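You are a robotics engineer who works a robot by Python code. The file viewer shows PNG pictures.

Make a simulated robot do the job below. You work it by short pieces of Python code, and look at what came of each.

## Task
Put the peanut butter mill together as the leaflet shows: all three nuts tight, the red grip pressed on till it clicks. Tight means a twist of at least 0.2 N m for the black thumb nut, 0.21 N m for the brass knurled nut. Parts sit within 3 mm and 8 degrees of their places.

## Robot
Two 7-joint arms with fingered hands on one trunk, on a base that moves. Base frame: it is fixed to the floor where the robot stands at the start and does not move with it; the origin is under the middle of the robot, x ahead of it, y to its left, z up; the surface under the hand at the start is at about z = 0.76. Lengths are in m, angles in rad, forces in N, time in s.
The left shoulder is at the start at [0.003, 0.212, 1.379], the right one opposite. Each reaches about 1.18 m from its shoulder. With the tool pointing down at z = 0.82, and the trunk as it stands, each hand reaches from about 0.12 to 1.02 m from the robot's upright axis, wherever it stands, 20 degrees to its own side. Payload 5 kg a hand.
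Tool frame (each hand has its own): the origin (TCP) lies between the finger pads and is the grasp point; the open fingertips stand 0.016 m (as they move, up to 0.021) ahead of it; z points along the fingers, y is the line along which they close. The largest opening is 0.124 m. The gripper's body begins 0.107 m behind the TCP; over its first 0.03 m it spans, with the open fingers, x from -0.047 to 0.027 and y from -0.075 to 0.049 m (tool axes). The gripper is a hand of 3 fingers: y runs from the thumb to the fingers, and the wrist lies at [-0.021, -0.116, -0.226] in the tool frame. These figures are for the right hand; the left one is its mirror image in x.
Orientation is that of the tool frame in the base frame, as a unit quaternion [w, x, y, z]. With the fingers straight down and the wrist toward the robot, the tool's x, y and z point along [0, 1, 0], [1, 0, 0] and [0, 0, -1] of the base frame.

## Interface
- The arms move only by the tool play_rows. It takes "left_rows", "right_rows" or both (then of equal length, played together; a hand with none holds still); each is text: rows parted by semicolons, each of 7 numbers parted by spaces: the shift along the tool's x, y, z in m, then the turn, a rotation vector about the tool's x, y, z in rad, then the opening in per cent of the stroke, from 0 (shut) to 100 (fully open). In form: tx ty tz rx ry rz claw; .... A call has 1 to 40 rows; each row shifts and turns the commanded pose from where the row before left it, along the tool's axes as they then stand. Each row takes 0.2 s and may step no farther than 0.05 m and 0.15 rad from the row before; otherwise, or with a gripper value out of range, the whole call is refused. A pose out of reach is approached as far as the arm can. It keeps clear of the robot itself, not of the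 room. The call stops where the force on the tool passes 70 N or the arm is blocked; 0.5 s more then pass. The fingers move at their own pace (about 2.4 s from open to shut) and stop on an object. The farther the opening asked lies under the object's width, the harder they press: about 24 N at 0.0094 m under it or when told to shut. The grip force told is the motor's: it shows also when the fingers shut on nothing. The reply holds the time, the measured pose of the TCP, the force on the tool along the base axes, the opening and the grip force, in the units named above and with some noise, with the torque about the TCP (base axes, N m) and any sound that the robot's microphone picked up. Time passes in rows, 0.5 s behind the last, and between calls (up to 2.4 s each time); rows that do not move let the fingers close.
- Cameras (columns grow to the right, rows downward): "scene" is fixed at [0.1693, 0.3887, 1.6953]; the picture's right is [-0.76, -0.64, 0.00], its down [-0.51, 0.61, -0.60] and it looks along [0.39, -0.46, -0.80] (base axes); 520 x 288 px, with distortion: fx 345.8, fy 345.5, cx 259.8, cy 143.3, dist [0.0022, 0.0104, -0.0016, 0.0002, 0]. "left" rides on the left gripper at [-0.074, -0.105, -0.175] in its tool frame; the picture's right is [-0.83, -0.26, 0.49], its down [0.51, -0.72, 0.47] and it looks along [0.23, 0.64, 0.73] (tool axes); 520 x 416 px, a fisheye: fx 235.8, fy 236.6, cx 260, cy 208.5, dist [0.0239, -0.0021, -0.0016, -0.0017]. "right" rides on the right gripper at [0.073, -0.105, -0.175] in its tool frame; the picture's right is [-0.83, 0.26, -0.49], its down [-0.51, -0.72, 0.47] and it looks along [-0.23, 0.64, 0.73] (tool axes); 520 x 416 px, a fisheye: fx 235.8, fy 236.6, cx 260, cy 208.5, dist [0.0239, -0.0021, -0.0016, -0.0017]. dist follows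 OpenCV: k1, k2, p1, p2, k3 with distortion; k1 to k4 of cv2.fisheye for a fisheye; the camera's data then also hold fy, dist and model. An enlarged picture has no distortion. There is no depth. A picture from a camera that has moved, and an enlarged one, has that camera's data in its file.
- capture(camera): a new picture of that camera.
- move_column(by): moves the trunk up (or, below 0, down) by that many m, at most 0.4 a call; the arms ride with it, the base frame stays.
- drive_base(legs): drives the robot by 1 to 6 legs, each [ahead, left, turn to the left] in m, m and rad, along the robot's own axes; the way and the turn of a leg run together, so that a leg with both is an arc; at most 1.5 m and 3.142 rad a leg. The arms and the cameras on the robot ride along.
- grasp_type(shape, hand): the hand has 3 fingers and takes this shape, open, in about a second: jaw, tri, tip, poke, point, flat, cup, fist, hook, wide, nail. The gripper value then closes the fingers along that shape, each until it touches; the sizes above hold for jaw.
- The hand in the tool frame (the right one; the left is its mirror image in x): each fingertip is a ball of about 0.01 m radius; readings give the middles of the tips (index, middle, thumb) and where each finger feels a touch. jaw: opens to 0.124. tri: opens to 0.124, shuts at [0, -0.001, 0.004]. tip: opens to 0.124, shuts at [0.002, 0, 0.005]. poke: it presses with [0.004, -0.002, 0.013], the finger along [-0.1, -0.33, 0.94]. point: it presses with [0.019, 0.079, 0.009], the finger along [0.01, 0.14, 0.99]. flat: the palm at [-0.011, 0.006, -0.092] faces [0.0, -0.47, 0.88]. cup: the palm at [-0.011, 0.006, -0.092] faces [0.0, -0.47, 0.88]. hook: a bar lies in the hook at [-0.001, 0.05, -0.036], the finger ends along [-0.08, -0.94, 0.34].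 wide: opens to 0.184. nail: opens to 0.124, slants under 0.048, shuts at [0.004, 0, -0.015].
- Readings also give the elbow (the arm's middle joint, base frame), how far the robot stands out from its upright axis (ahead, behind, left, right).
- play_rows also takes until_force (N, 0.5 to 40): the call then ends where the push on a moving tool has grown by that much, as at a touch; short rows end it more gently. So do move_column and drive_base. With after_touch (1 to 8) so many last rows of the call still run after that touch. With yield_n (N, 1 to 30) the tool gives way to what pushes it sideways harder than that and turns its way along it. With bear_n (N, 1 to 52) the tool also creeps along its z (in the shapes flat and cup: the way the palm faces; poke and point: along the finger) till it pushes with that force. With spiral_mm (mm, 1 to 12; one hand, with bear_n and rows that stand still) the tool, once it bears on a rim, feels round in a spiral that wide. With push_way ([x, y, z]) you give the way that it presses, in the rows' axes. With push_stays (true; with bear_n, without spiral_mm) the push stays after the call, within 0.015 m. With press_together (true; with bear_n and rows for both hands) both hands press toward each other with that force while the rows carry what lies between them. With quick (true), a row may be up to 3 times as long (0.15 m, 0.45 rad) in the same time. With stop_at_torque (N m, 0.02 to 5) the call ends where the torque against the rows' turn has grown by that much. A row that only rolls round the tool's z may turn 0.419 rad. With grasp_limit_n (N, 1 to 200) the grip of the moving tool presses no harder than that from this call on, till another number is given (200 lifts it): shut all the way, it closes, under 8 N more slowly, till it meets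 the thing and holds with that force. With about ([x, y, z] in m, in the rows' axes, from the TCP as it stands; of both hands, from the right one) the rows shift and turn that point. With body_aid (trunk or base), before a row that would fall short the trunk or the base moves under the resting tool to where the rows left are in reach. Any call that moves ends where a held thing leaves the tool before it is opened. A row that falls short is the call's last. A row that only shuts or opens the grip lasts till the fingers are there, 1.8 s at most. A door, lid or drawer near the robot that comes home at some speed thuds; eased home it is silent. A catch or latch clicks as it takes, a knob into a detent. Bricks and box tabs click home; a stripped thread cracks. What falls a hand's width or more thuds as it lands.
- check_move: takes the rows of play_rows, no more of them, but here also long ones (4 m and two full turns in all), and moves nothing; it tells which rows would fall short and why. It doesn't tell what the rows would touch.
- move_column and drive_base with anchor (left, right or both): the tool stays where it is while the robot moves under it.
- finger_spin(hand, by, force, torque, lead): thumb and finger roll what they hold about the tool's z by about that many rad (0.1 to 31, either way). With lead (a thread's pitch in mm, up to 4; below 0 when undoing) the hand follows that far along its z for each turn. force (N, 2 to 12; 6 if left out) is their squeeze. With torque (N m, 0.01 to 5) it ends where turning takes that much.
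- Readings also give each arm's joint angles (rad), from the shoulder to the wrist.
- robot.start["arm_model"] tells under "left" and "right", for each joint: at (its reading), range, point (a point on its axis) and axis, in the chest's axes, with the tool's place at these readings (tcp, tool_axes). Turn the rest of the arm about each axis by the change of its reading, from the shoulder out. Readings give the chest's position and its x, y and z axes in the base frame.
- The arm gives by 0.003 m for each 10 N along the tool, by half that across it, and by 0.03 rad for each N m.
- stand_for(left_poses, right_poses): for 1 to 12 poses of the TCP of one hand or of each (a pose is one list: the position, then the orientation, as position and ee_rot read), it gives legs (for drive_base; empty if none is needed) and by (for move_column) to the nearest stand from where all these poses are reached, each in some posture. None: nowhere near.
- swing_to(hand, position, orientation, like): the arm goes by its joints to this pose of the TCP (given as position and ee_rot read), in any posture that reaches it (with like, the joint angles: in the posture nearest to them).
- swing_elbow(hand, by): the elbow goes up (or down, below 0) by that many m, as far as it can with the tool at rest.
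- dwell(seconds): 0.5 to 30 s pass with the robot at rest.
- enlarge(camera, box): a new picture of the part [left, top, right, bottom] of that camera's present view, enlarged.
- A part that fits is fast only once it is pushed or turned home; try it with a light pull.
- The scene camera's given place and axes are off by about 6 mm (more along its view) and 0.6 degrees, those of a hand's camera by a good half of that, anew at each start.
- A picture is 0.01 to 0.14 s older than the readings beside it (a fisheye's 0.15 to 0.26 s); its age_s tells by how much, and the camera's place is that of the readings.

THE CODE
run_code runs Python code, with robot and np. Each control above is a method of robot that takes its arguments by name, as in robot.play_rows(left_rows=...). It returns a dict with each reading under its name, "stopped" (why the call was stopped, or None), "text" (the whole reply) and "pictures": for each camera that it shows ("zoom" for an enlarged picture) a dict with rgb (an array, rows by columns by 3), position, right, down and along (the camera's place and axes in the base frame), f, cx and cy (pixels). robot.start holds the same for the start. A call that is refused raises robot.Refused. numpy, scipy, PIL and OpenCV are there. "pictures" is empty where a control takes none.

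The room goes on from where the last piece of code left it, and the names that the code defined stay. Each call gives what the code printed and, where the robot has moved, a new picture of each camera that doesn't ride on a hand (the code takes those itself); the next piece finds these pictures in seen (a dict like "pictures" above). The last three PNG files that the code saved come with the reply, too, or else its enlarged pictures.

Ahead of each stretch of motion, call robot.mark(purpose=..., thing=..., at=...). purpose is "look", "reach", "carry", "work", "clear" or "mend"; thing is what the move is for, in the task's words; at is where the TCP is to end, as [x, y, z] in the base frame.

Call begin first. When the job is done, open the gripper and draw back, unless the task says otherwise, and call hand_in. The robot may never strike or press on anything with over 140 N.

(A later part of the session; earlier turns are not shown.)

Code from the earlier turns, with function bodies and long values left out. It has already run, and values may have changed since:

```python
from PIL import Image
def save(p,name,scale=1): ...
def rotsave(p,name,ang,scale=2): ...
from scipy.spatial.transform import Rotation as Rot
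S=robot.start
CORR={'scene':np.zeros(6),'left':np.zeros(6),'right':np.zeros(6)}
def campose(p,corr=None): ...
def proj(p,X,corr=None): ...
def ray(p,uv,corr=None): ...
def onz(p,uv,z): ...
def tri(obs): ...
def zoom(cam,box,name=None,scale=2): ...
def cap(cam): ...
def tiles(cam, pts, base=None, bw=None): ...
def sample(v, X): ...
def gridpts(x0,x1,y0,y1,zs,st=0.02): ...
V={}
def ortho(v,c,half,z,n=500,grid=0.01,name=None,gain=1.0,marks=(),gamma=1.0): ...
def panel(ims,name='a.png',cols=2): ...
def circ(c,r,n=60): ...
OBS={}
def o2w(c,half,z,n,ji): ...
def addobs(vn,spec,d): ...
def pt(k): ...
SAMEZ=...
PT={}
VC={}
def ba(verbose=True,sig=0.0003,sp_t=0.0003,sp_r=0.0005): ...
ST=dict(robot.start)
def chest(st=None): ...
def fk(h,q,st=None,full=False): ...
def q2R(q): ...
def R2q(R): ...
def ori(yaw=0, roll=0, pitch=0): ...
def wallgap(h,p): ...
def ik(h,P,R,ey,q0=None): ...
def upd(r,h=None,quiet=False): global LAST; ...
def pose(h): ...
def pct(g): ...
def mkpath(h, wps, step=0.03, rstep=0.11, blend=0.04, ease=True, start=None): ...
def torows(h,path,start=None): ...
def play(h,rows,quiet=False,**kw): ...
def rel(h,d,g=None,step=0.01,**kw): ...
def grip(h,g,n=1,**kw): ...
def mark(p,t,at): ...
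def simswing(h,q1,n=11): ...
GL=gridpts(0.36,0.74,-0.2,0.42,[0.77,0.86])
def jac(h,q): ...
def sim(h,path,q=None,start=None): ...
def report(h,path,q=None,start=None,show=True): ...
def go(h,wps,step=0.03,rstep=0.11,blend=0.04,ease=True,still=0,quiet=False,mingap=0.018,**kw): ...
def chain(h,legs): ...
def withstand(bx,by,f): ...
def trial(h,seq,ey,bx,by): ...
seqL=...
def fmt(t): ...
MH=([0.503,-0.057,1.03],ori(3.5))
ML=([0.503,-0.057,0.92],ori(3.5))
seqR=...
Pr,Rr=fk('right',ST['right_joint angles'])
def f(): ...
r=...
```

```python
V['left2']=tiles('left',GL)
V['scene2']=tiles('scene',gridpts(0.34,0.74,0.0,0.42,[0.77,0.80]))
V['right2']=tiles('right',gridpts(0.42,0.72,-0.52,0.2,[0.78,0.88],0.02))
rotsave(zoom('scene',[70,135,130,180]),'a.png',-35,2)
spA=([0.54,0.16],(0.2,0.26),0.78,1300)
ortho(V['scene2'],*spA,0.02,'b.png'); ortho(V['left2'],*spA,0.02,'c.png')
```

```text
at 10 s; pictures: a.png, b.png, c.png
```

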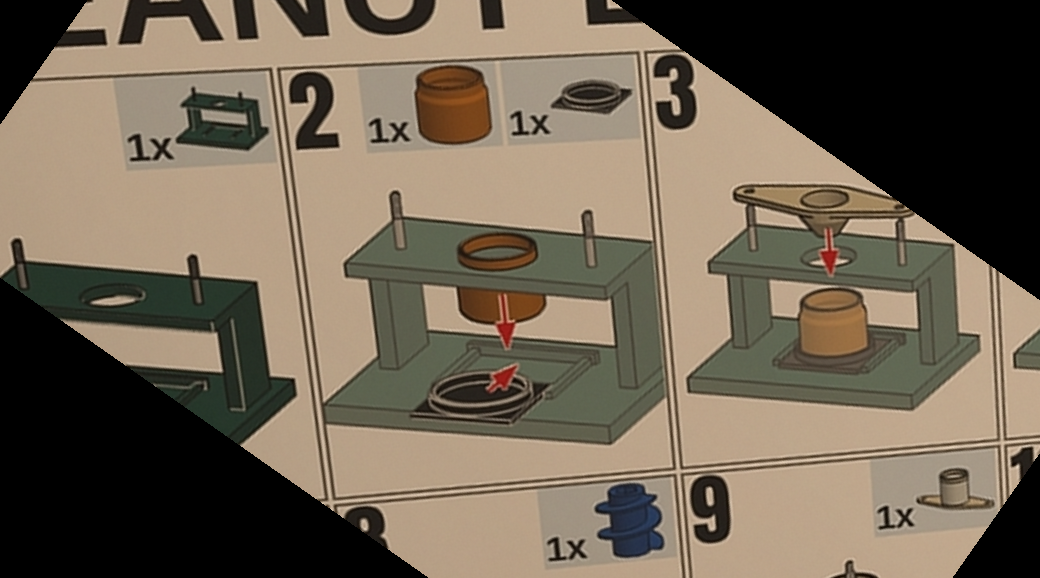

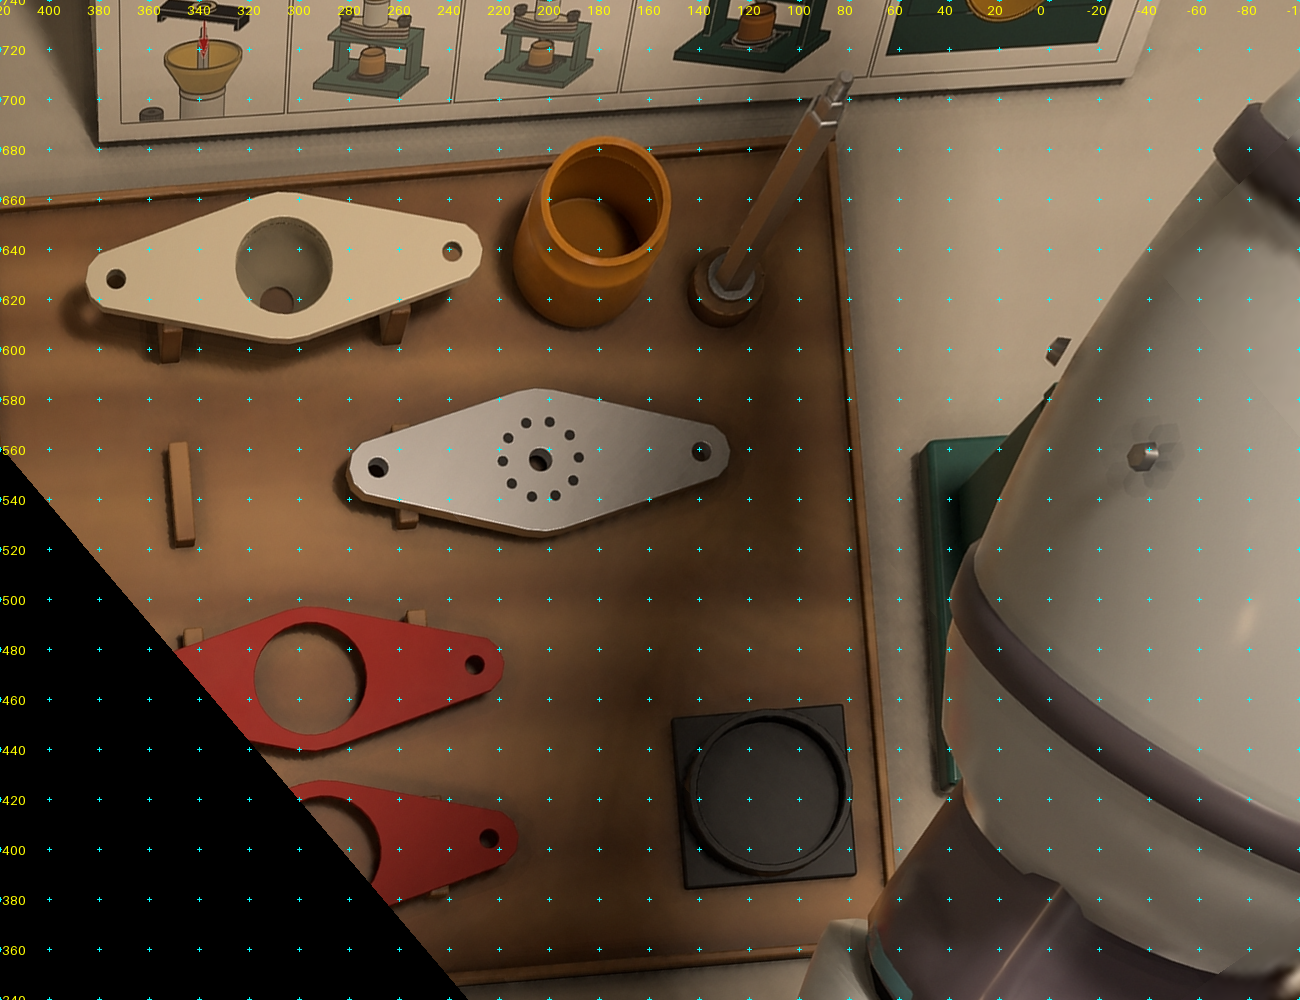

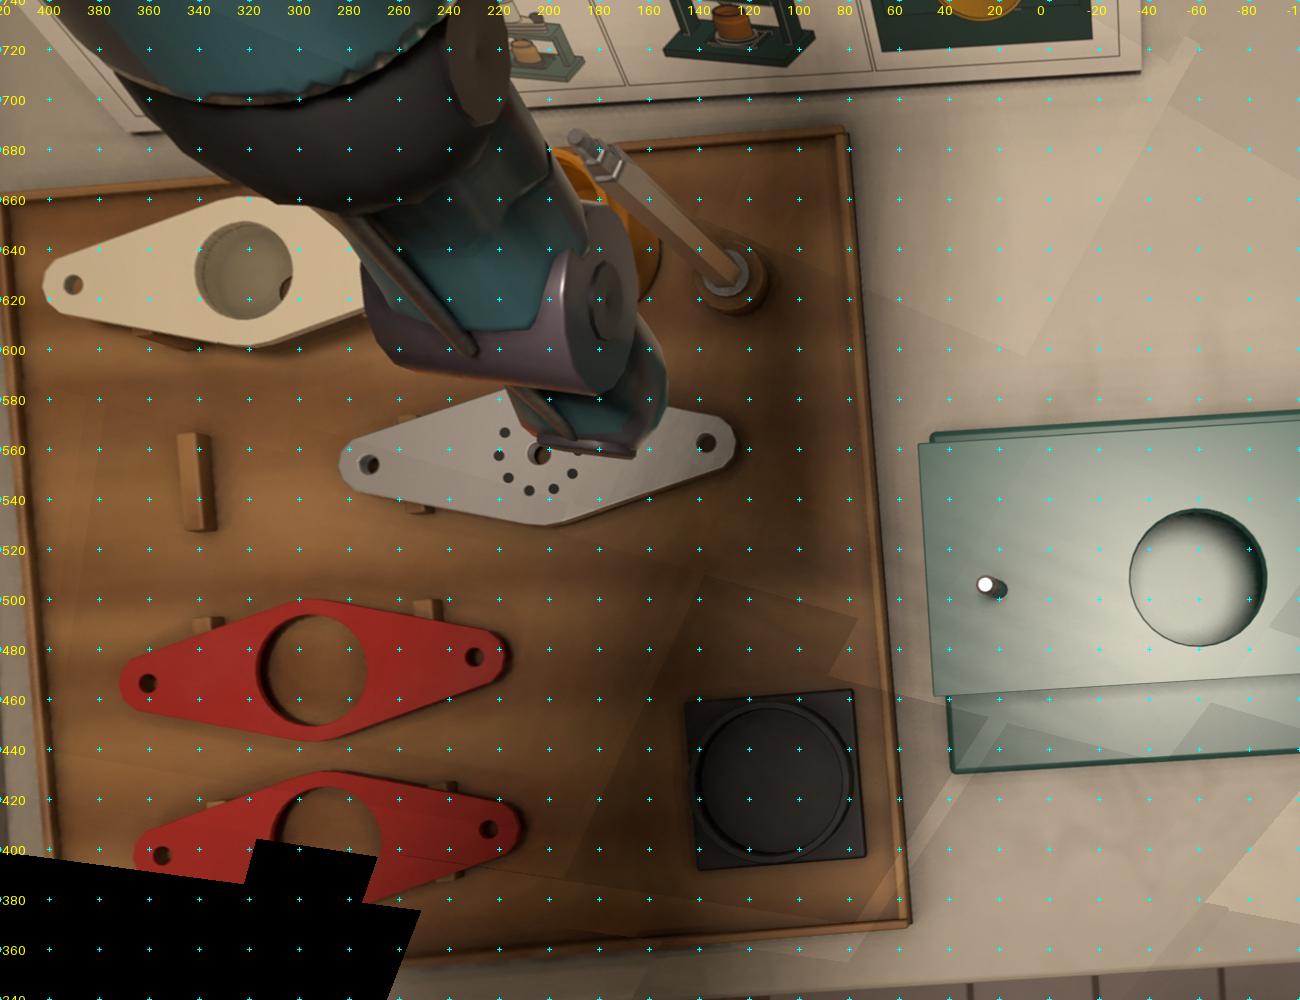

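```python
addobs('left1',([0.55,0.14],(0.21,0.29),0.78,1300),{'spR':(406.5,297.5),'plR':(655.5,439),'plC':(508,454),'plL':(357.5,468.5),'g1L':(156,661),'g1R':(450,636.5),'shaft':(635.5,351.5),'dBL':(634,667),'dBR':(785,654),'jar':(530.5,274.5)})
addobs('scene2',spA,{'spL':(116,278.5),'spR':(452,251),'plL':(378,467),'plC':(540.5,459.5),'plR':(701.5,451.5),'g1R':(474,664.5),'g2R':(489,838),'jar':(606,201),'dBL':(671,718),'dBR':(842,704),'dFL':(684,889),'dFR':(856,875)})
addobs('left2',spA,{'spL':(73,284.5),'plL':(369,464),'plR':(706,442),'g1L':(148,683),'g1R':(474,657),'g2L':(162,855),'g2R':(488,829),'studL':(985,584),'tBL':(918,444),'tFL':(933,696),'hole':(1198,577.5),'dBL':(684,703),'dBR':(853,689),'dFL':(697,870),'dFR':(866,856),'lf3':(881,52),'lf4':(1092,39),'lf2':(1119,56)})
SAMEZ.remove(['dBL','dBR']); SAMEZ+= [['dBL','dBR','dFL','dFR'],['spL','spR'],['g1L','g1R','g2R']]
ba(['jar','shaft','hole','studL','studR','dBL','dBR','dFL','dFR','wA','spL','spR','plL','plC','plR','g1L','g1R','g2R'])
print(onz(V['left2'],OBS[('left2','g2L')],PT['g2R'][2]))
sp3=([0.50,-0.057],(0.09,0.11),0.775,660)
panel([ortho(V['left2'],*sp3,0.02,gamma=0.8),ortho(V['right2'],*sp3,0.02,gamma=0.6)],'a.png')
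```

```text
rms mm 0.1665403281978489 worst [(('left2', 'dBL'), np.float64(0.53)), (('left0', 'dBL'), np.float64(0.43)), (('left1', 'g1L'), np.float64(0.37)), (('left1', 'jar'), np.float64(0.34)), (('left2', 'dBR'), np.float64(0.33))]
scene [-4.9885 -0.4283 11.9911 -4.8282 -0.5696  2.3064] sd [2.8635 2.6055 2.7653 2.2476 2.074  1.9388]
left [ 1.3044 -1.3037 -3.9765  0.7672 -2.0066  6.6986] sd [2.0913 2.2123 2.5563 2.2619 1.8012 1.9872]
right [-3.5539 -0.0786  0.1388  3.4485  3.2833  0.9195] sd [2.6903 1.9611 2.2504 2.3397 2.1218 1.9486]
jar [0.642  0.1824 0.8202] [2.4 2.6 2.6]
shaft [0.6291 0.1254 0.9216] [2.3 2.5 2.5]
hole [ 0.5041 -0.0567  0.8728] [2.3 2.5 2.5]
studL [0.5003 0.0086 0.9126] [2.3 2.5 2.4]
studR [ 0.5079 -0.1218  0.9126] [2.2 2.5 2.4]
dBL [0.4593 0.1462 0.7738] [2.4 2.6 2.6]
dBR [0.4646 0.0779 0.7737] [2.4 2.6 2.6]
dFL [0.3909 0.1414 0.7737] [2.4 2.6 2.6]
dFR [0.3963 0.0726 0.7737] [2.4 2.6 2.6]
wA [ 0.6946 -0.2013  0.7743] [2.4 2.6 2.7]
spL [0.6208 0.3685 0.805 ] [2.6 2.8 2.7]
spR [0.6308 0.2384 0.805 ] [2.5 2.6 2.7]
plL [0.554  0.2652 0.7892] [2.5 2.7 2.7]
plC [0.5587 0.2004 0.7847] [2.5 2.6 2.6]
plR [0.5637 0.1354 0.7798] [2.4 2.6 2.6]
g1L [0.4676 0.3567 0.7837] [2.6 2.9 2.6]
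g1R [0.4778 0.2266 0.7837] [2.5 2.7 2.6]
g2R [0.4092 0.2211 0.7837] [2.5 2.7 2.6]
[0.3996 0.351  0.7837]
at 10 s; pictures: a.png
```

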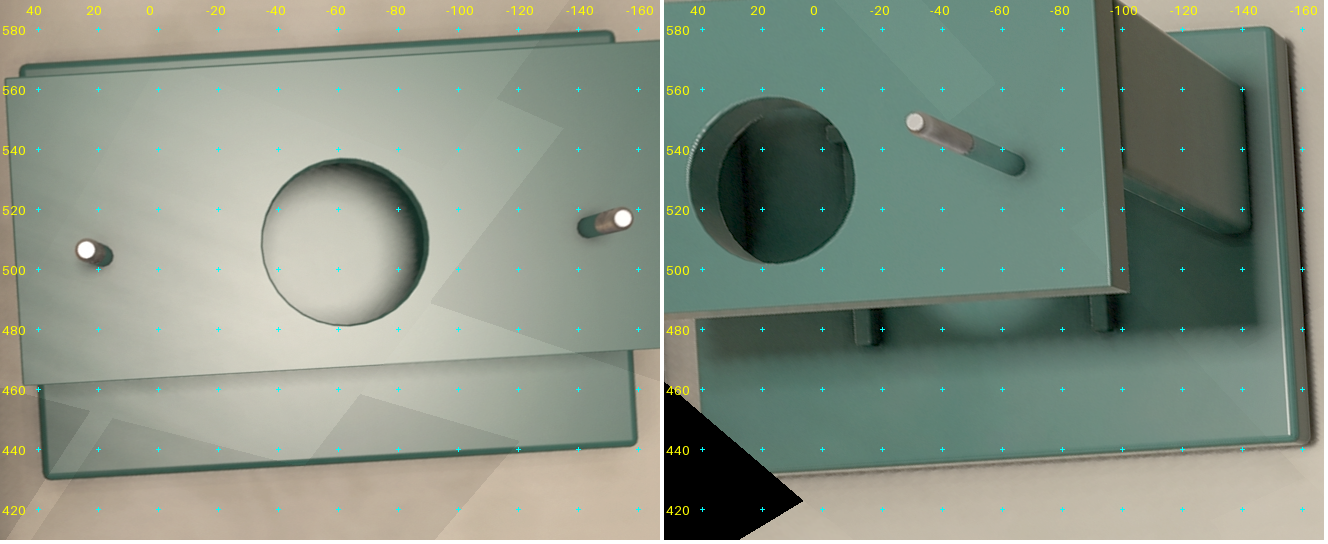

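```python
legs=[[([0.63,0.17,1.0],ori(3.5)),([0.642,0.182,0.80],None)],[([0.642,0.182,0.86],None),([0.428,0.11,0.83],ori(-85.5))],[([0.416,0.11,0.787],ori(-85.5,5))],[([0.44,-0.06,0.795],ori(-86.7,5))],[([0.46,-0.10,0.80],ori(-86.7,28,-10))],[([0.45,0.05,0.98],ori(-40,10)),([0.625,0.304,0.90],ori(4.4)),([0.625,0.304,0.805],None)],[([0.625,0.304,0.96],None),([0.504,-0.057,0.96],ori(3.3))],[([0.473,0.292,0.785],ori(4.4))],[([0.504,-0.057,0.96],ori(3.3))],[([0.404,0.286,0.785],ori(4.4))]]
def chain(h,legs,q=None):
    st=None
    for w in legs:
        path=mkpath(h,w,start=st); _,q=report(h,path,q,st); st=path[-1][:2]
chain('left',legs)
Pl,Rl=fk('left',ST['left_joint angles'])
for ey in [0.17,0.15]:
    q,e=ik('left',Pl,Rl,ey); print(ey,fk('left',q,full=True)[2][3],fk('left',ST['left_joint angles'],full=True)[2][3]); chain('left',legs,q)
```

```text
sim: rows 14 elbow gap 0.108 wrist gap 0.196 joint margin 0.33 end elbow [0.083 0.224 1.012] q [ 0.69  0.29 -0.24  1.16  0.26 -1.04  0.18]
  sim: rows 18 elbow gap 0.011 wrist gap 0.147 joint margin 0.54 end elbow [0.012 0.334 1.02 ] q [ 0.57  0.55 -0.4   1.49  1.26 -1.47 -1.18]
  sim: rows 3 elbow gap 0.008 wrist gap 0.160 joint margin 0.58 end elbow [-0.02   0.336  1.004] q [ 0.48  0.56 -0.4   1.51  1.21 -1.35 -1.26]
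  sim: rows 8 elbow gap 0.013 wrist gap 0.171 joint margin 0.66 end elbow [0.034 0.241 0.985] q [ 0.58  0.35 -0.54  1.48  1.04 -1.33 -1.09]
  sim: rows 6 elbow gap 0.102 wrist gap 0.332 joint margin 0.71 end elbow [-0.023  0.239  0.956] q [ 0.44  0.34 -0.5   1.6   1.04 -0.98 -1.39]
  sim: rows 24 elbow gap 0.091 wrist gap 0.075 joint margin 0.49 end elbow [0.071 0.244 1.011] q [ 0.67  0.31  0.01  1.13  0.31 -1.05 -0.07]
  sim: rows 19 elbow gap 0.090 wrist gap 0.075 joint margin 0.41 end elbow [0.033 0.093 0.958] q [ 0.55  0.02 -0.31  1.79 -0.08 -1.59  0.35]
  sim: rows 15 elbow gap 0.063 wrist gap 0.078 joint margin 0.42 end elbow [-0.082  0.277  0.951] q [ 0.3   0.39  0.04  1.59  0.35 -1.14  0.05]
  sim: rows 15 elbow gap 0.067 wrist gap 0.089 joint margin 0.41 end elbow [0.033 0.093 0.958] q [ 0.55  0.02 -0.31  1.79 -0.08 -1.59  0.36]
  sim: rows 15 elbow gap 0.051 wrist gap 0.080 joint margin 0.42 end elbow [-0.15   0.285  0.941] q [ 0.14  0.4   0.08  1.76  0.36 -1.16  0.08]
0.17 [0.1446 0.17   1.0514] [0.1464 0.1943 1.0597]
  sim: rows 14 elbow gap 0.130 wrist gap 0.196 joint margin 0.32 end elbow [0.083 0.206 1.006] q [ 0.68  0.25 -0.16  1.16  0.22 -1.05  0.12]
  sim: rows 18 elbow gap 0.028 wrist gap 0.147 joint margin 0.49 end elbow [0.009 0.317 1.007] q [ 0.55  0.51 -0.34  1.49  1.2  -1.52 -1.2 ]
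  sim: rows 3 elbow gap 0.025 wrist gap 0.160 joint margin 0.53 end elbow [-0.024  0.318  0.991] q [ 0.46  0.51 -0.33  1.51  1.16 -1.4  -1.28]
  sim: rows 8 elbow gap 0.031 wrist gap 0.171 joint margin 0.61 end elbow [0.028 0.224 0.976] q [ 0.56  0.31 -0.48  1.48  1.   -1.37 -1.12]
  sim: rows 6 elbow gap 0.120 wrist gap 0.332 joint margin 0.66 end elbow [-0.031  0.221  0.947] q [ 0.42  0.3  -0.44  1.6   1.01 -1.03 -1.42]
  sim: rows 24 elbow gap 0.113 wrist gap 0.075 joint margin 0.46 end elbow [0.074 0.228 1.007] q [ 0.67  0.28  0.07  1.13  0.27 -1.06 -0.12]
  sim: rows 19 elbow gap 0.109 wrist gap 0.075 joint margin 0.36 end elbow [0.026 0.068 0.956] q [ 0.53 -0.04 -0.26  1.79 -0.13 -1.59  0.29]
  sim: rows 15 elbow gap 0.087 wrist gap 0.078 joint margin 0.38 end elbow [-0.079  0.253  0.942] q [ 0.3   0.33  0.1   1.59  0.32 -1.16 -0.02]
  sim: rows 15 elbow gap 0.092 wrist gap 0.089 joint margin 0.36 end elbow [0.026 0.068 0.956] q [ 0.53 -0.04 -0.26  1.79 -0.13 -1.59  0.29]
  sim: rows 15 elbow gap 0.080 wrist gap 0.080 joint margin 0.38 end elbow [-0.147  0.257  0.93 ] q [ 0.15  0.33  0.14  1.76  0.33 -1.19  0.01]
0.15 [0.1433 0.15   1.0461] [0.1464 0.1943 1.0597]
  sim: rows 14 elbow gap 0.148 wrist gap 0.196 joint margin 0.31 end elbow [0.083 0.192 1.002] q [ 0.68  0.21 -0.11  1.16  0.19 -1.06  0.08]
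  sim: rows 18 elbow gap 0.043 wrist gap 0.147 joint margin 0.45 end elbow [0.008 0.302 0.998] q [ 0.53  0.47 -0.28  1.49  1.16 -1.56 -1.22]
  sim: rows 3 elbow gap 0.040 wrist gap 0.160 joint margin 0.49 end elbow [-0.026  0.303  0.982] q [ 0.44  0.47 -0.27  1.51  1.12 -1.44 -1.3 ]
  sim: rows 8 elbow gap 0.046 wrist gap 0.171 joint margin 0.57 end elbow [0.023 0.21  0.969] q [ 0.54  0.27 -0.43  1.48  0.96 -1.41 -1.14]
  sim: rows 6 elbow gap 0.135 wrist gap 0.332 joint margin 0.63 end elbow [-0.036  0.205  0.941] q [ 0.4   0.26 -0.39  1.6   0.98 -1.07 -1.45]
  sim: rows 24 elbow gap 0.129 wrist gap 0.075 joint margin 0.43 end elbow [0.077 0.216 1.005] q [ 0.67  0.24  0.12  1.13  0.24 -1.07 -0.16]
  sim: rows 19 elbow gap 0.124 wrist gap 0.075 joint margin 0.32 end elbow [0.021 0.047 0.955] q [ 0.52 -0.08 -0.22  1.79 -0.17 -1.58  0.24]
  sim: rows 15 elbow gap 0.107 wrist gap 0.078 joint margin 0.33 end elbow [-0.075  0.233  0.936] q [ 0.31  0.28  0.15  1.59  0.29 -1.18 -0.07]
  sim: rows 15 elbow gap 0.112 wrist gap 0.089 joint margin 0.32 end elbow [0.021 0.048 0.955] q [ 0.52 -0.08 -0.22  1.79 -0.17 -1.58  0.24]
  sim: rows 15 elbow gap 0.102 wrist gap 0.080 joint margin 0.33 end elbow [-0.142  0.235  0.923] q [ 0.16  0.28  0.18  1.76  0.31 -1.2  -0.05]
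at 10 s; pictures: none, as the robot has not moved
```

```python
mark('reach','jar',[0.642,0.182,0.801])
upd(robot.swing_elbow(hand='left',by=-0.011),'left')
go('left',[([0.632,0.175,1.0],ori(3.5),75),([0.642,0.183,0.885],None,64)],blend=0.05)
print(ST['left_fingertips'],ST['trunk travel left (down, up)'],ST['stands out'])
V['left3']=tiles('left',gridpts(0.46,0.74,-0.14,0.40,[0.78,0.91],0.015),bw=80)
save(V['left3'],'a.png',2)
spB=([0.60,0.13],(0.15,0.26),0.80,1300)
ortho(V['left3'],*spB,0.02,'b.png')
```

```text
t=10.9 left [0.5877 0.0432 1.1059] rot [ 0.  -0.3  0.5] F [0.0, 0.9, -0.1] T [0.01, 0.02, -0.01] gap 0.1141 grip 0.0 elb [0.146 0.178 1.053] wall 0.176
   stopped: None {'stops so far': 1}
t=14.3 left [0.6435 0.1849 0.8831] rot [-0.1 -0.1  3.6] F [0.5, 0.2, -0.7] T [0.0, 0.0, -0.01] gap 0.0787 grip 0.2 elb [0.093 0.231 1.024] wall 0.120
   stopped: None {"left joints allow a turn about the tool's z of": [1.571, -1.92], 'stops so far': 1}
[[-0.008, 0.0489, 0.0043], [0.0151, 0.0484, 0.0052], [0.0, -0.0503, 0.0044]] [-0.564, 0.0] [0.934, 0.26, 0.422, 0.441]
at 14 s; pictures: scene, a.png, b.png
```

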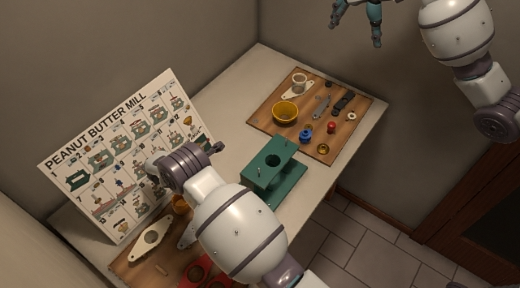

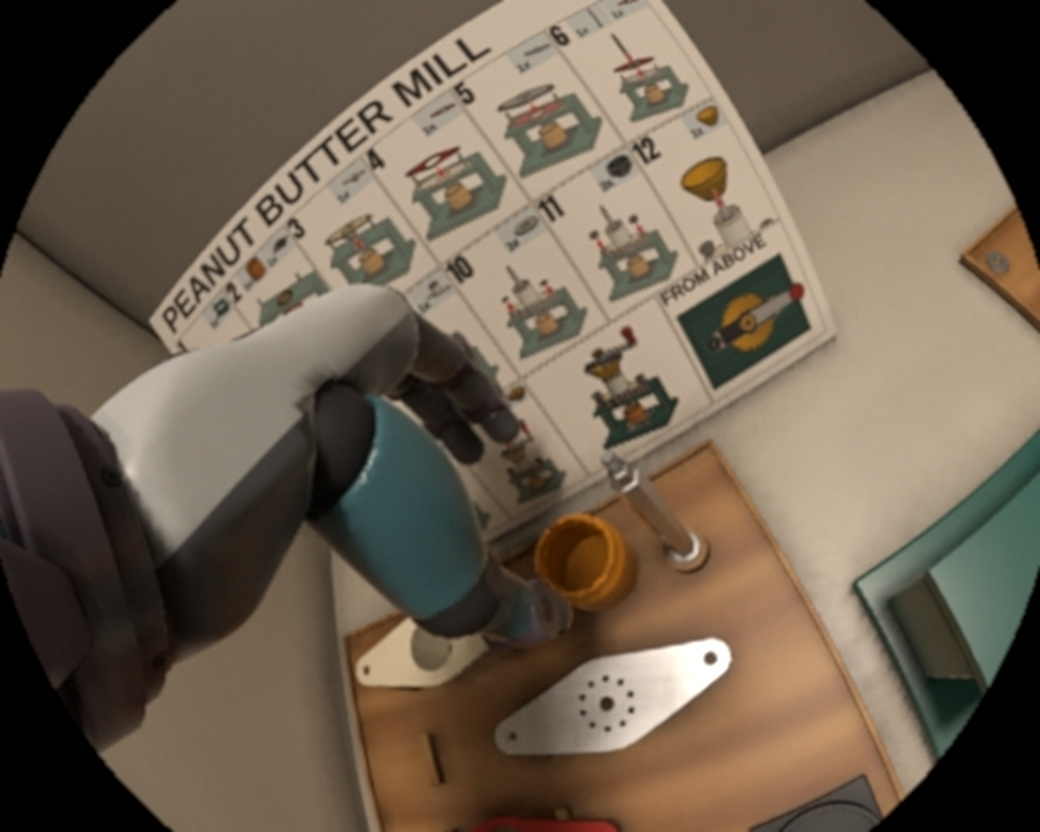

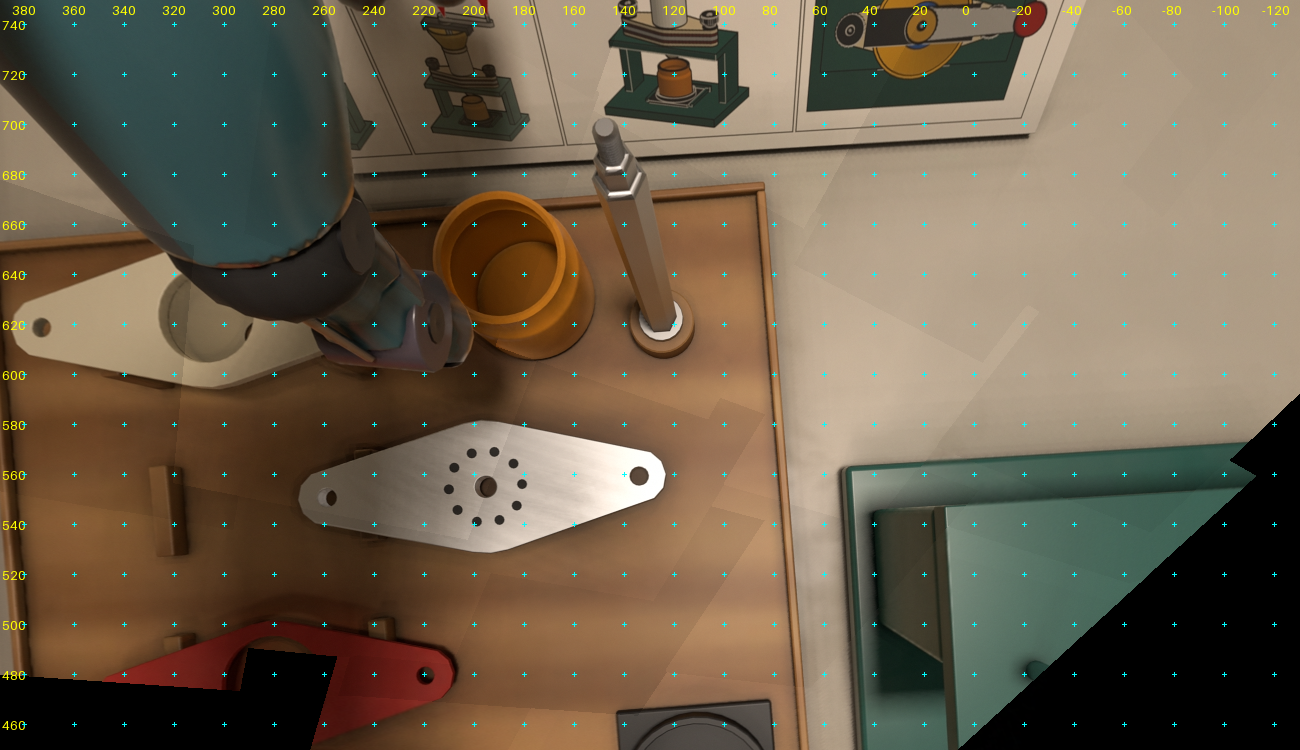

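```python
addobs('left3',spB,{'spL':(41,327),'plR':(639,475.5),'plC':(486,486.5),'plL':(327,497),'g1R':(425.5,675.5),'shaft':(604,127),'jar':(500.5,257.5),'lf1':(921.5,25),'lf3':(807,112),'lf4':(1003,99),'lf2':(1022,118),'tBL':(946,507),'dBL':(617,712),'dBR':(770,701)})
ba(['jar','shaft','hole','studL','studR','dBL','dBR','dFL','dFR','wA','spL','spR','plL','plC','plR','g1L','g1R','g2R'],sp_t=0.0006,sp_r=0.001)
print({k:(v*1000).round(1) for k,v in VC.items()})
p=cap('left'); print(p['position'],V['left3']['position'],V['left3']['tiles'][-1]['position'])
def toolcam(p,P,R):
    C,Rc=campose(p,{c:np.zeros(6) for c in CORR}); return R.T@(C-P),R.T@Rc
print(toolcam(V['left3'],*pose('left')))
print(toolcam(V['left0'],np.array(S['left_position']),q2R(S['left_ee_rot'])))
print(toolcam(V['right0'],np.array(S['right_position']),q2R(S['right_ee_rot'])))
save(zoom('left',[290,160,400,240]),'a.png',2)
```

```text
rms mm 0.16813685186504532 worst [(('left2', 'dBL'), np.float64(0.58)), (('left3', 'dBR'), np.float64(0.54)), (('left0', 'lf4'), np.float64(0.49)), (('left0', 'dBL'), np.float64(0.38)), (('left3', 'lf4'), np.float64(0.35))]
scene [-4.9526 -0.049   6.6035 -6.8534 -0.1317  0.3237] sd [3.0244 2.5017 3.4159 2.0815 2.3116 2.1861]
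left [ 0.412  -1.6524 -2.8986 -2.5066 -0.9177  7.2099] sd [2.0232 2.1927 2.511  2.2751 2.1082 2.1939]
right [-2.1665  1.441   0.1299  2.072   1.3687 -0.2665] sd [2.4222 2.2198 2.139  2.5238 2.1889 2.21  ]
jar [0.6413 0.1846 0.8165] [2.5 2.5 2.9]
shaft [0.6286 0.1272 0.9187] [2.4 2.3 2.6]
hole [ 0.5027 -0.0563  0.8698] [2.3 2.2 2.6]
studL [0.499  0.0094 0.9099] [2.3 2.2 2.6]
studR [ 0.5067 -0.122   0.9099] [2.3 2.2 2.6]
dBL [0.457  0.148  0.7705] [2.5 2.4 2.9]
dBR [0.4624 0.0793 0.7704] [2.5 2.3 2.9]
dFL [0.3881 0.1431 0.7705] [2.6 2.4 2.9]
dFR [0.3936 0.0739 0.7705] [2.5 2.3 2.9]
wA [ 0.6944 -0.2016  0.7702] [2.5 2.3 3.1]
spL [0.6196 0.3722 0.8014] [2.7 2.9 2.9]
spR [0.6299 0.2411 0.8014] [2.6 2.6 2.9]
plL [0.5524 0.268  0.7857] [2.6 2.6 2.9]
plC [0.5572 0.2027 0.781 ] [2.5 2.5 2.9]
plR [0.5623 0.1373 0.7761] [2.5 2.4 2.9]
g1L [0.4652 0.3602 0.7804] [2.7 2.9 2.9]
g1R [0.4756 0.2291 0.7804] [2.6 2.6 2.9]
g2R [0.4065 0.2235 0.7804] [2.6 2.6 2.9]
{'left0': array([-0.1,  0.2,  1. , -0.2, -0.4,  0.7]), 'right0': array([-0.1,  0.1,  0. ,  0.1,  0.1, -0. ]), 'left1': array([-0.4,  0.3,  0.1,  0.3,  0.1,  0. ]), 'left2': array([ 0.3, -0. , -1.7, -0.6,  0.1, -0.8]), 'left3': array([ 0.2, -1.2, -0.1,  0.3,  0.1,  0.2])}
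[0.5432 0.1048 1.0573] [0.5432 0.1048 1.0573] [0.5432 0.1048 1.0573]
(array([-0.074 , -0.1048, -0.1742]), array([[-0.8301,  0.5071,  0.2318],
       [-0.262 , -0.7217,  0.6407],
       [ 0.4922,  0.4711,  0.732 ]]))
(array([-0.0729, -0.1057, -0.1742]), array([[-0.831 ,  0.5056,  0.2319],
       [-0.2604, -0.722 ,  0.641 ],
       [ 0.4916,  0.4723,  0.7317]]))
(array([ 0.0744, -0.104 , -0.1753]), array([[-0.8299, -0.5067, -0.2335],
       [ 0.261 , -0.7226,  0.6401],
       [-0.4931,  0.4703,  0.7319]]))
at 14 s; pictures: a.png
```

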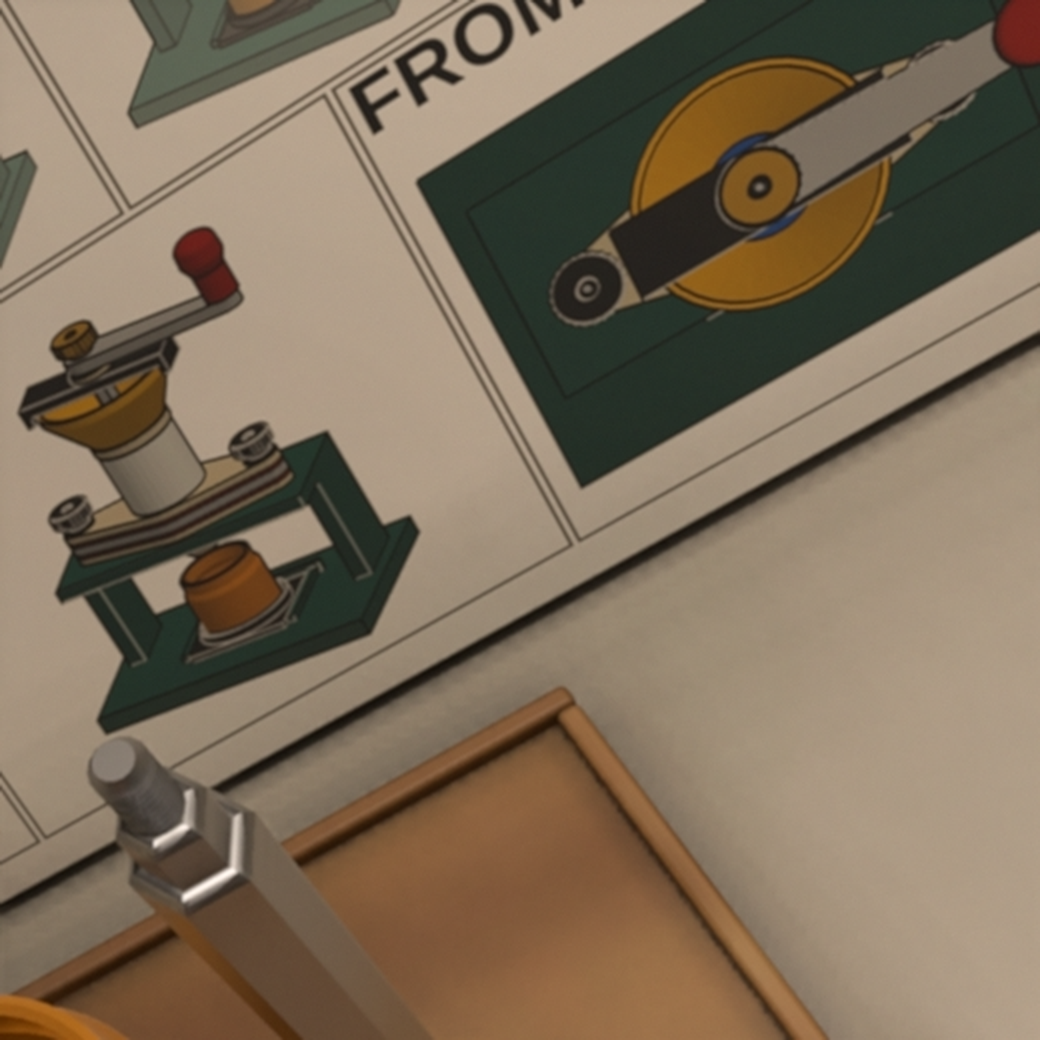

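```python
MNT={'left':[toolcam(V['left3'],*pose('left')),toolcam(V['left0'],np.array(S['left_position']),q2R(S['left_ee_rot']))],'right':[toolcam(V['right0'],np.array(S['right_position']),q2R(S['right_ee_rot']))]}
def mount(h):
    t=np.mean([m[0] for m in MNT[h]],0); R=Rot.from_matrix([m[1] for m in MNT[h]]).mean().as_matrix(); return t,R
def campose2tool(p):
    t,Rm=mount(p['cam']); C,Rc=campose(p,{c:np.zeros(6) for c in CORR}); R=Rc@Rm.T; return C-R@t,R
def sync(h):
    p=cap(h); m=toolcam(p,*pose(h)); MNT[h].append(m); print('   cam in tool',m[0]); return p
go('left',[([0.6413,0.1826,0.7995],ori(3.5),64)],step=0.022)
r=grip('left',0,grasp_limit_n=8); print(r['text'])
p=sync('left')
panel([Image.fromarray(zoom('left',[190,170,350,330])['rgb']),Image.fromarray(zoom('right',[0,90,60,150])['rgb'])])
```

```text
t=15.9 left [0.6402 0.1826 0.8017] rot [-0.1 -0.1  3.6] F [0.4, 0.7, -0.7] T [-0.01, -0.01, 0.03] gap 0.0787 grip 0.0 elb [0.084 0.217 1.006] wall 0.133
   stopped: None {"left joints allow a turn about the tool's z of": [1.222, -1.745], 'stops so far': 1}
t=17.8 left [0.64   0.1824 0.8016] rot [-0.1 -0.1  3.6] F [0.8, -0.3, 0.7] T [0.01, -0.01, -0.01] gap 0.0433 grip 8.2 elb [0.084 0.217 1.006] wall 0.133
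   stopped: None {'left_mean force': [-0.11, 0.03, 0.3], 'left_touch': [[-0.0067, 0.0232, 0.0049], [0.0108, 0.0225, 0.0051], [-0.0007, -0.027, 0.0039]], 'right_mean force': [-0.13, -0.17, -0.18], "left joints allow a turn about the tool's z of": [1.222, -1.745], 'stops so far': 1}
t: 17.8
left_position: [0.64, 0.1824, 0.8016]
left_ee_rot: [0.001, 0.685, 0.729, 0.0]
left_contact_force: [0.8, -0.3, 0.7]
left_mean force: [-0.11, 0.03, 0.3]
left_ft_torque: [0.01, -0.01, -0.01]
left_finger_gap: 0.0433
left_grasp_force: 8.2
left_shape: jaw
left_fingertips: [[-0.009, 0.0296, 0.0048], [0.0153, 0.03, 0.0049], [-0.0003, -0.0344, 0.0038]]
left_touch: [[-0.0067, 0.0232, 0.0049], [0.0108, 0.0225, 0.0051], [-0.0007, -0.027, 0.0039]]
left_joint angles: [0.688, 0.271, -0.208, 1.155, 0.248, -1.045, 0.155]
left_elbow: [0.0842, 0.2171, 1.0062]
right_position: [0.5086, -0.4309, 1.0853]
right_ee_rot: [-0.001, 0.707, 0.707, 0.001]
right_contact_force: [-0.1, 0.0, 0.1]
right_mean force: [-0.13, -0.17, -0.18]
right_ft_torque: [0.0, -0.01, -0.03]
right_finger_gap: 0.1235
right_grasp_force: 0.1
right_shape: jaw
right_fingertips: [[0.0091, 0.0714, 0.0041], [-0.0158, 0.0721, 0.0055], [0.0008, -0.0718, 0.002]]
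right_joint angles: [0.665, 0.33, 0.0, 1.857, 0.335, -1.747, 0.094]
right_elbow: [0.068, -0.4831, 1.0097]
left joints allow a turn about the tool's z of: [1.222, -1.745]
trunk travel left (down, up): [-0.564, 0.0]
robot x, y, heading: [-0.2041, -0.116, -0.002]
stands out: [0.918, 0.26, 0.409, 0.441]
chest position: [-0.2182, -0.1172, 1.382]
chest axes: [[0.9933, 0.0008, -0.1158], [-0.0008, 1.0, 0.0], [0.1158, 0.0001, 0.9933]]
stops so far: 1
   cam in tool [-0.0744 -0.1047 -0.1733]
at 18 s; pictures: scene, a.png
```

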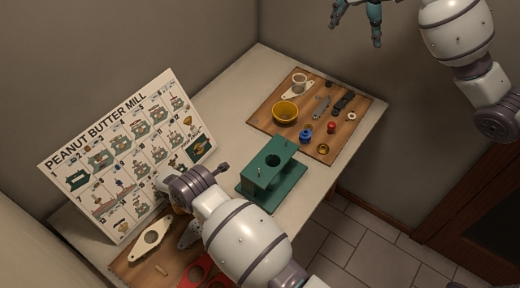

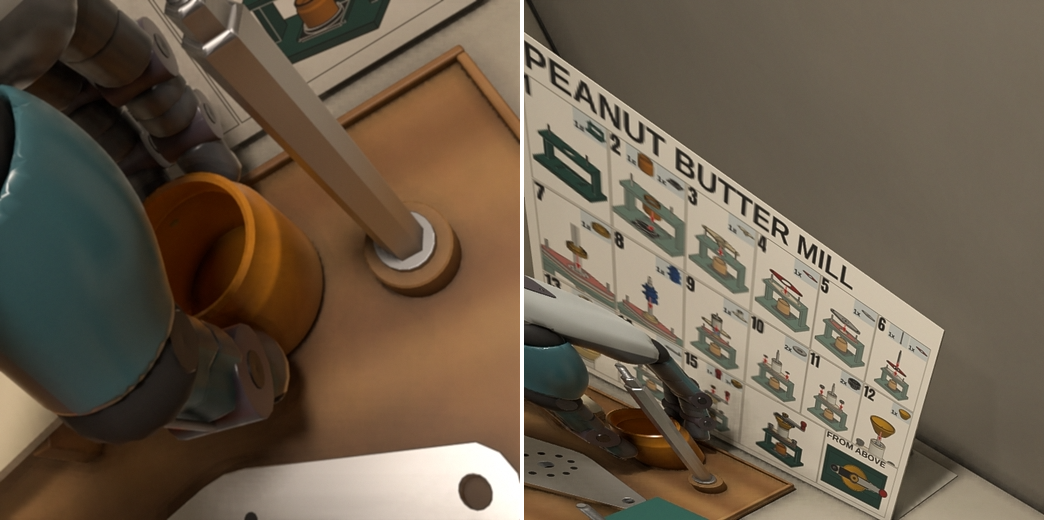

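```python
TRAY=np.mean([PT[k] for k in ['dBL','dBR','dFL','dFR']],0); print(TRAY)
Rt=ori(-85.5)
tgt=TRAY-Rt@np.array([0.002,-0.001,0]); tgt[2]=0.823
mark('carry','jar',[tgt[0],tgt[1],0.804])
go('left',[([0.636,0.184,0.835],None,0)],step=0.015)
wp=[([0.53,0.165,0.842],ori(-12)),(tgt,Rt)]
g,_=report('left',mkpath('left',wp))
if g<0.03:
    upd(robot.swing_elbow(hand='left',by=-0.018),'left'); report('left',mkpath('left',wp))
go('left',wp,step=0.028,rstep=0.12,still=3)
print(ST['stands out'],ST['left_fingertips'],ST.get('left_mean force'))
p=sync('left')
V['left4']=tiles('left',gridpts(0.36,0.62,-0.2,0.2,[0.78,0.91],0.015),p,bw=80)
V['scene4']=tiles('scene',gridpts(0.38,0.56,-0.16,0.18,[0.77,0.88]))
save(V['left4'],'a.png',2)
spC=([0.49,0.0],(0.14,0.2),0.78,1200)
ortho(V['left4'],*spC,0.02,'b.png',gamma=0.8)
```

```text
[0.4253 0.1111 0.7705]
t=19.0 left [0.6362 0.1827 0.8342] rot [-0.1 -0.1  3.6] F [-0.6, 0.4, -0.9] T [-0.01, 0.03, 0.01] gap 0.0417 grip 7.9 elb [0.08  0.225 1.008] wall 0.125
   stopped: None {'left_touch': [[-0.0071, 0.0219, 0.0056], [0.0118, 0.0221, 0.0052], [-0.0012, -0.0268, 0.0034]], "left joints allow a turn about the tool's z of": [1.396, -1.92], 'stops so far': 1}
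  sim: rows 17 elbow gap 0.012 wrist gap 0.147 joint margin 0.55 end elbow [0.007 0.333 1.018] q [ 0.55  0.55 -0.41  1.48  1.25 -1.46 -1.19]
t=20.2 left [0.6361 0.1823 0.8337] rot [-0.1 -0.1  3.6] F [-0.6, 0.2, -1.5] T [-0.02, -0.03, 0.01] gap 0.0416 grip 8.7 elb [0.083 0.165 0.997] wall 0.185
   stopped: None {'left_touch': [[-0.0081, 0.0221, 0.0065], [0.0119, 0.0218, 0.0047], [-0.0013, -0.0274, 0.0047]], 'stops so far': 1}
  sim: rows 17 elbow gap 0.069 wrist gap 0.146 joint margin 0.39 end elbow [0.002 0.277 0.984] q [ 0.5   0.4  -0.2   1.48  1.09 -1.61 -1.26]
t=24.3 left [0.4257 0.1118 0.8232] rot [ -0.3   0.3 -85.6] F [0.3, -0.5, -1.3] T [-0.02, 0.0, 0.01] gap 0.0427 grip 7.5 elb [0.002 0.292 0.994] wall 0.053
   stopped: None {'left_mean force': [-0.32, -0.02, -0.31], 'left_touch': [[-0.0071, 0.0217, 0.0049], [0.0125, 0.0221, 0.0057], [-0.0027, -0.0273, 0.0037]], 'right_mean force': [-0.06, -0.32, -0.27], "left joints allow a turn about the tool's z of": [2.269, -3.84], 'stops so far': 1}
   joints off the forecast by [ 0.02  0.05 -0.06 -0.01  0.05  0.04  0.02]
[0.806, 0.26, 0.496, 0.441] [[-0.0082, 0.0301, 0.0055], [0.0149, 0.0291, 0.0045], [-0.0014, -0.0353, 0.0037]] [-0.32, -0.02, -0.31]
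   cam in tool [-0.0751 -0.105  -0.1746]
at 24 s; pictures: scene, a.png, b.png
```

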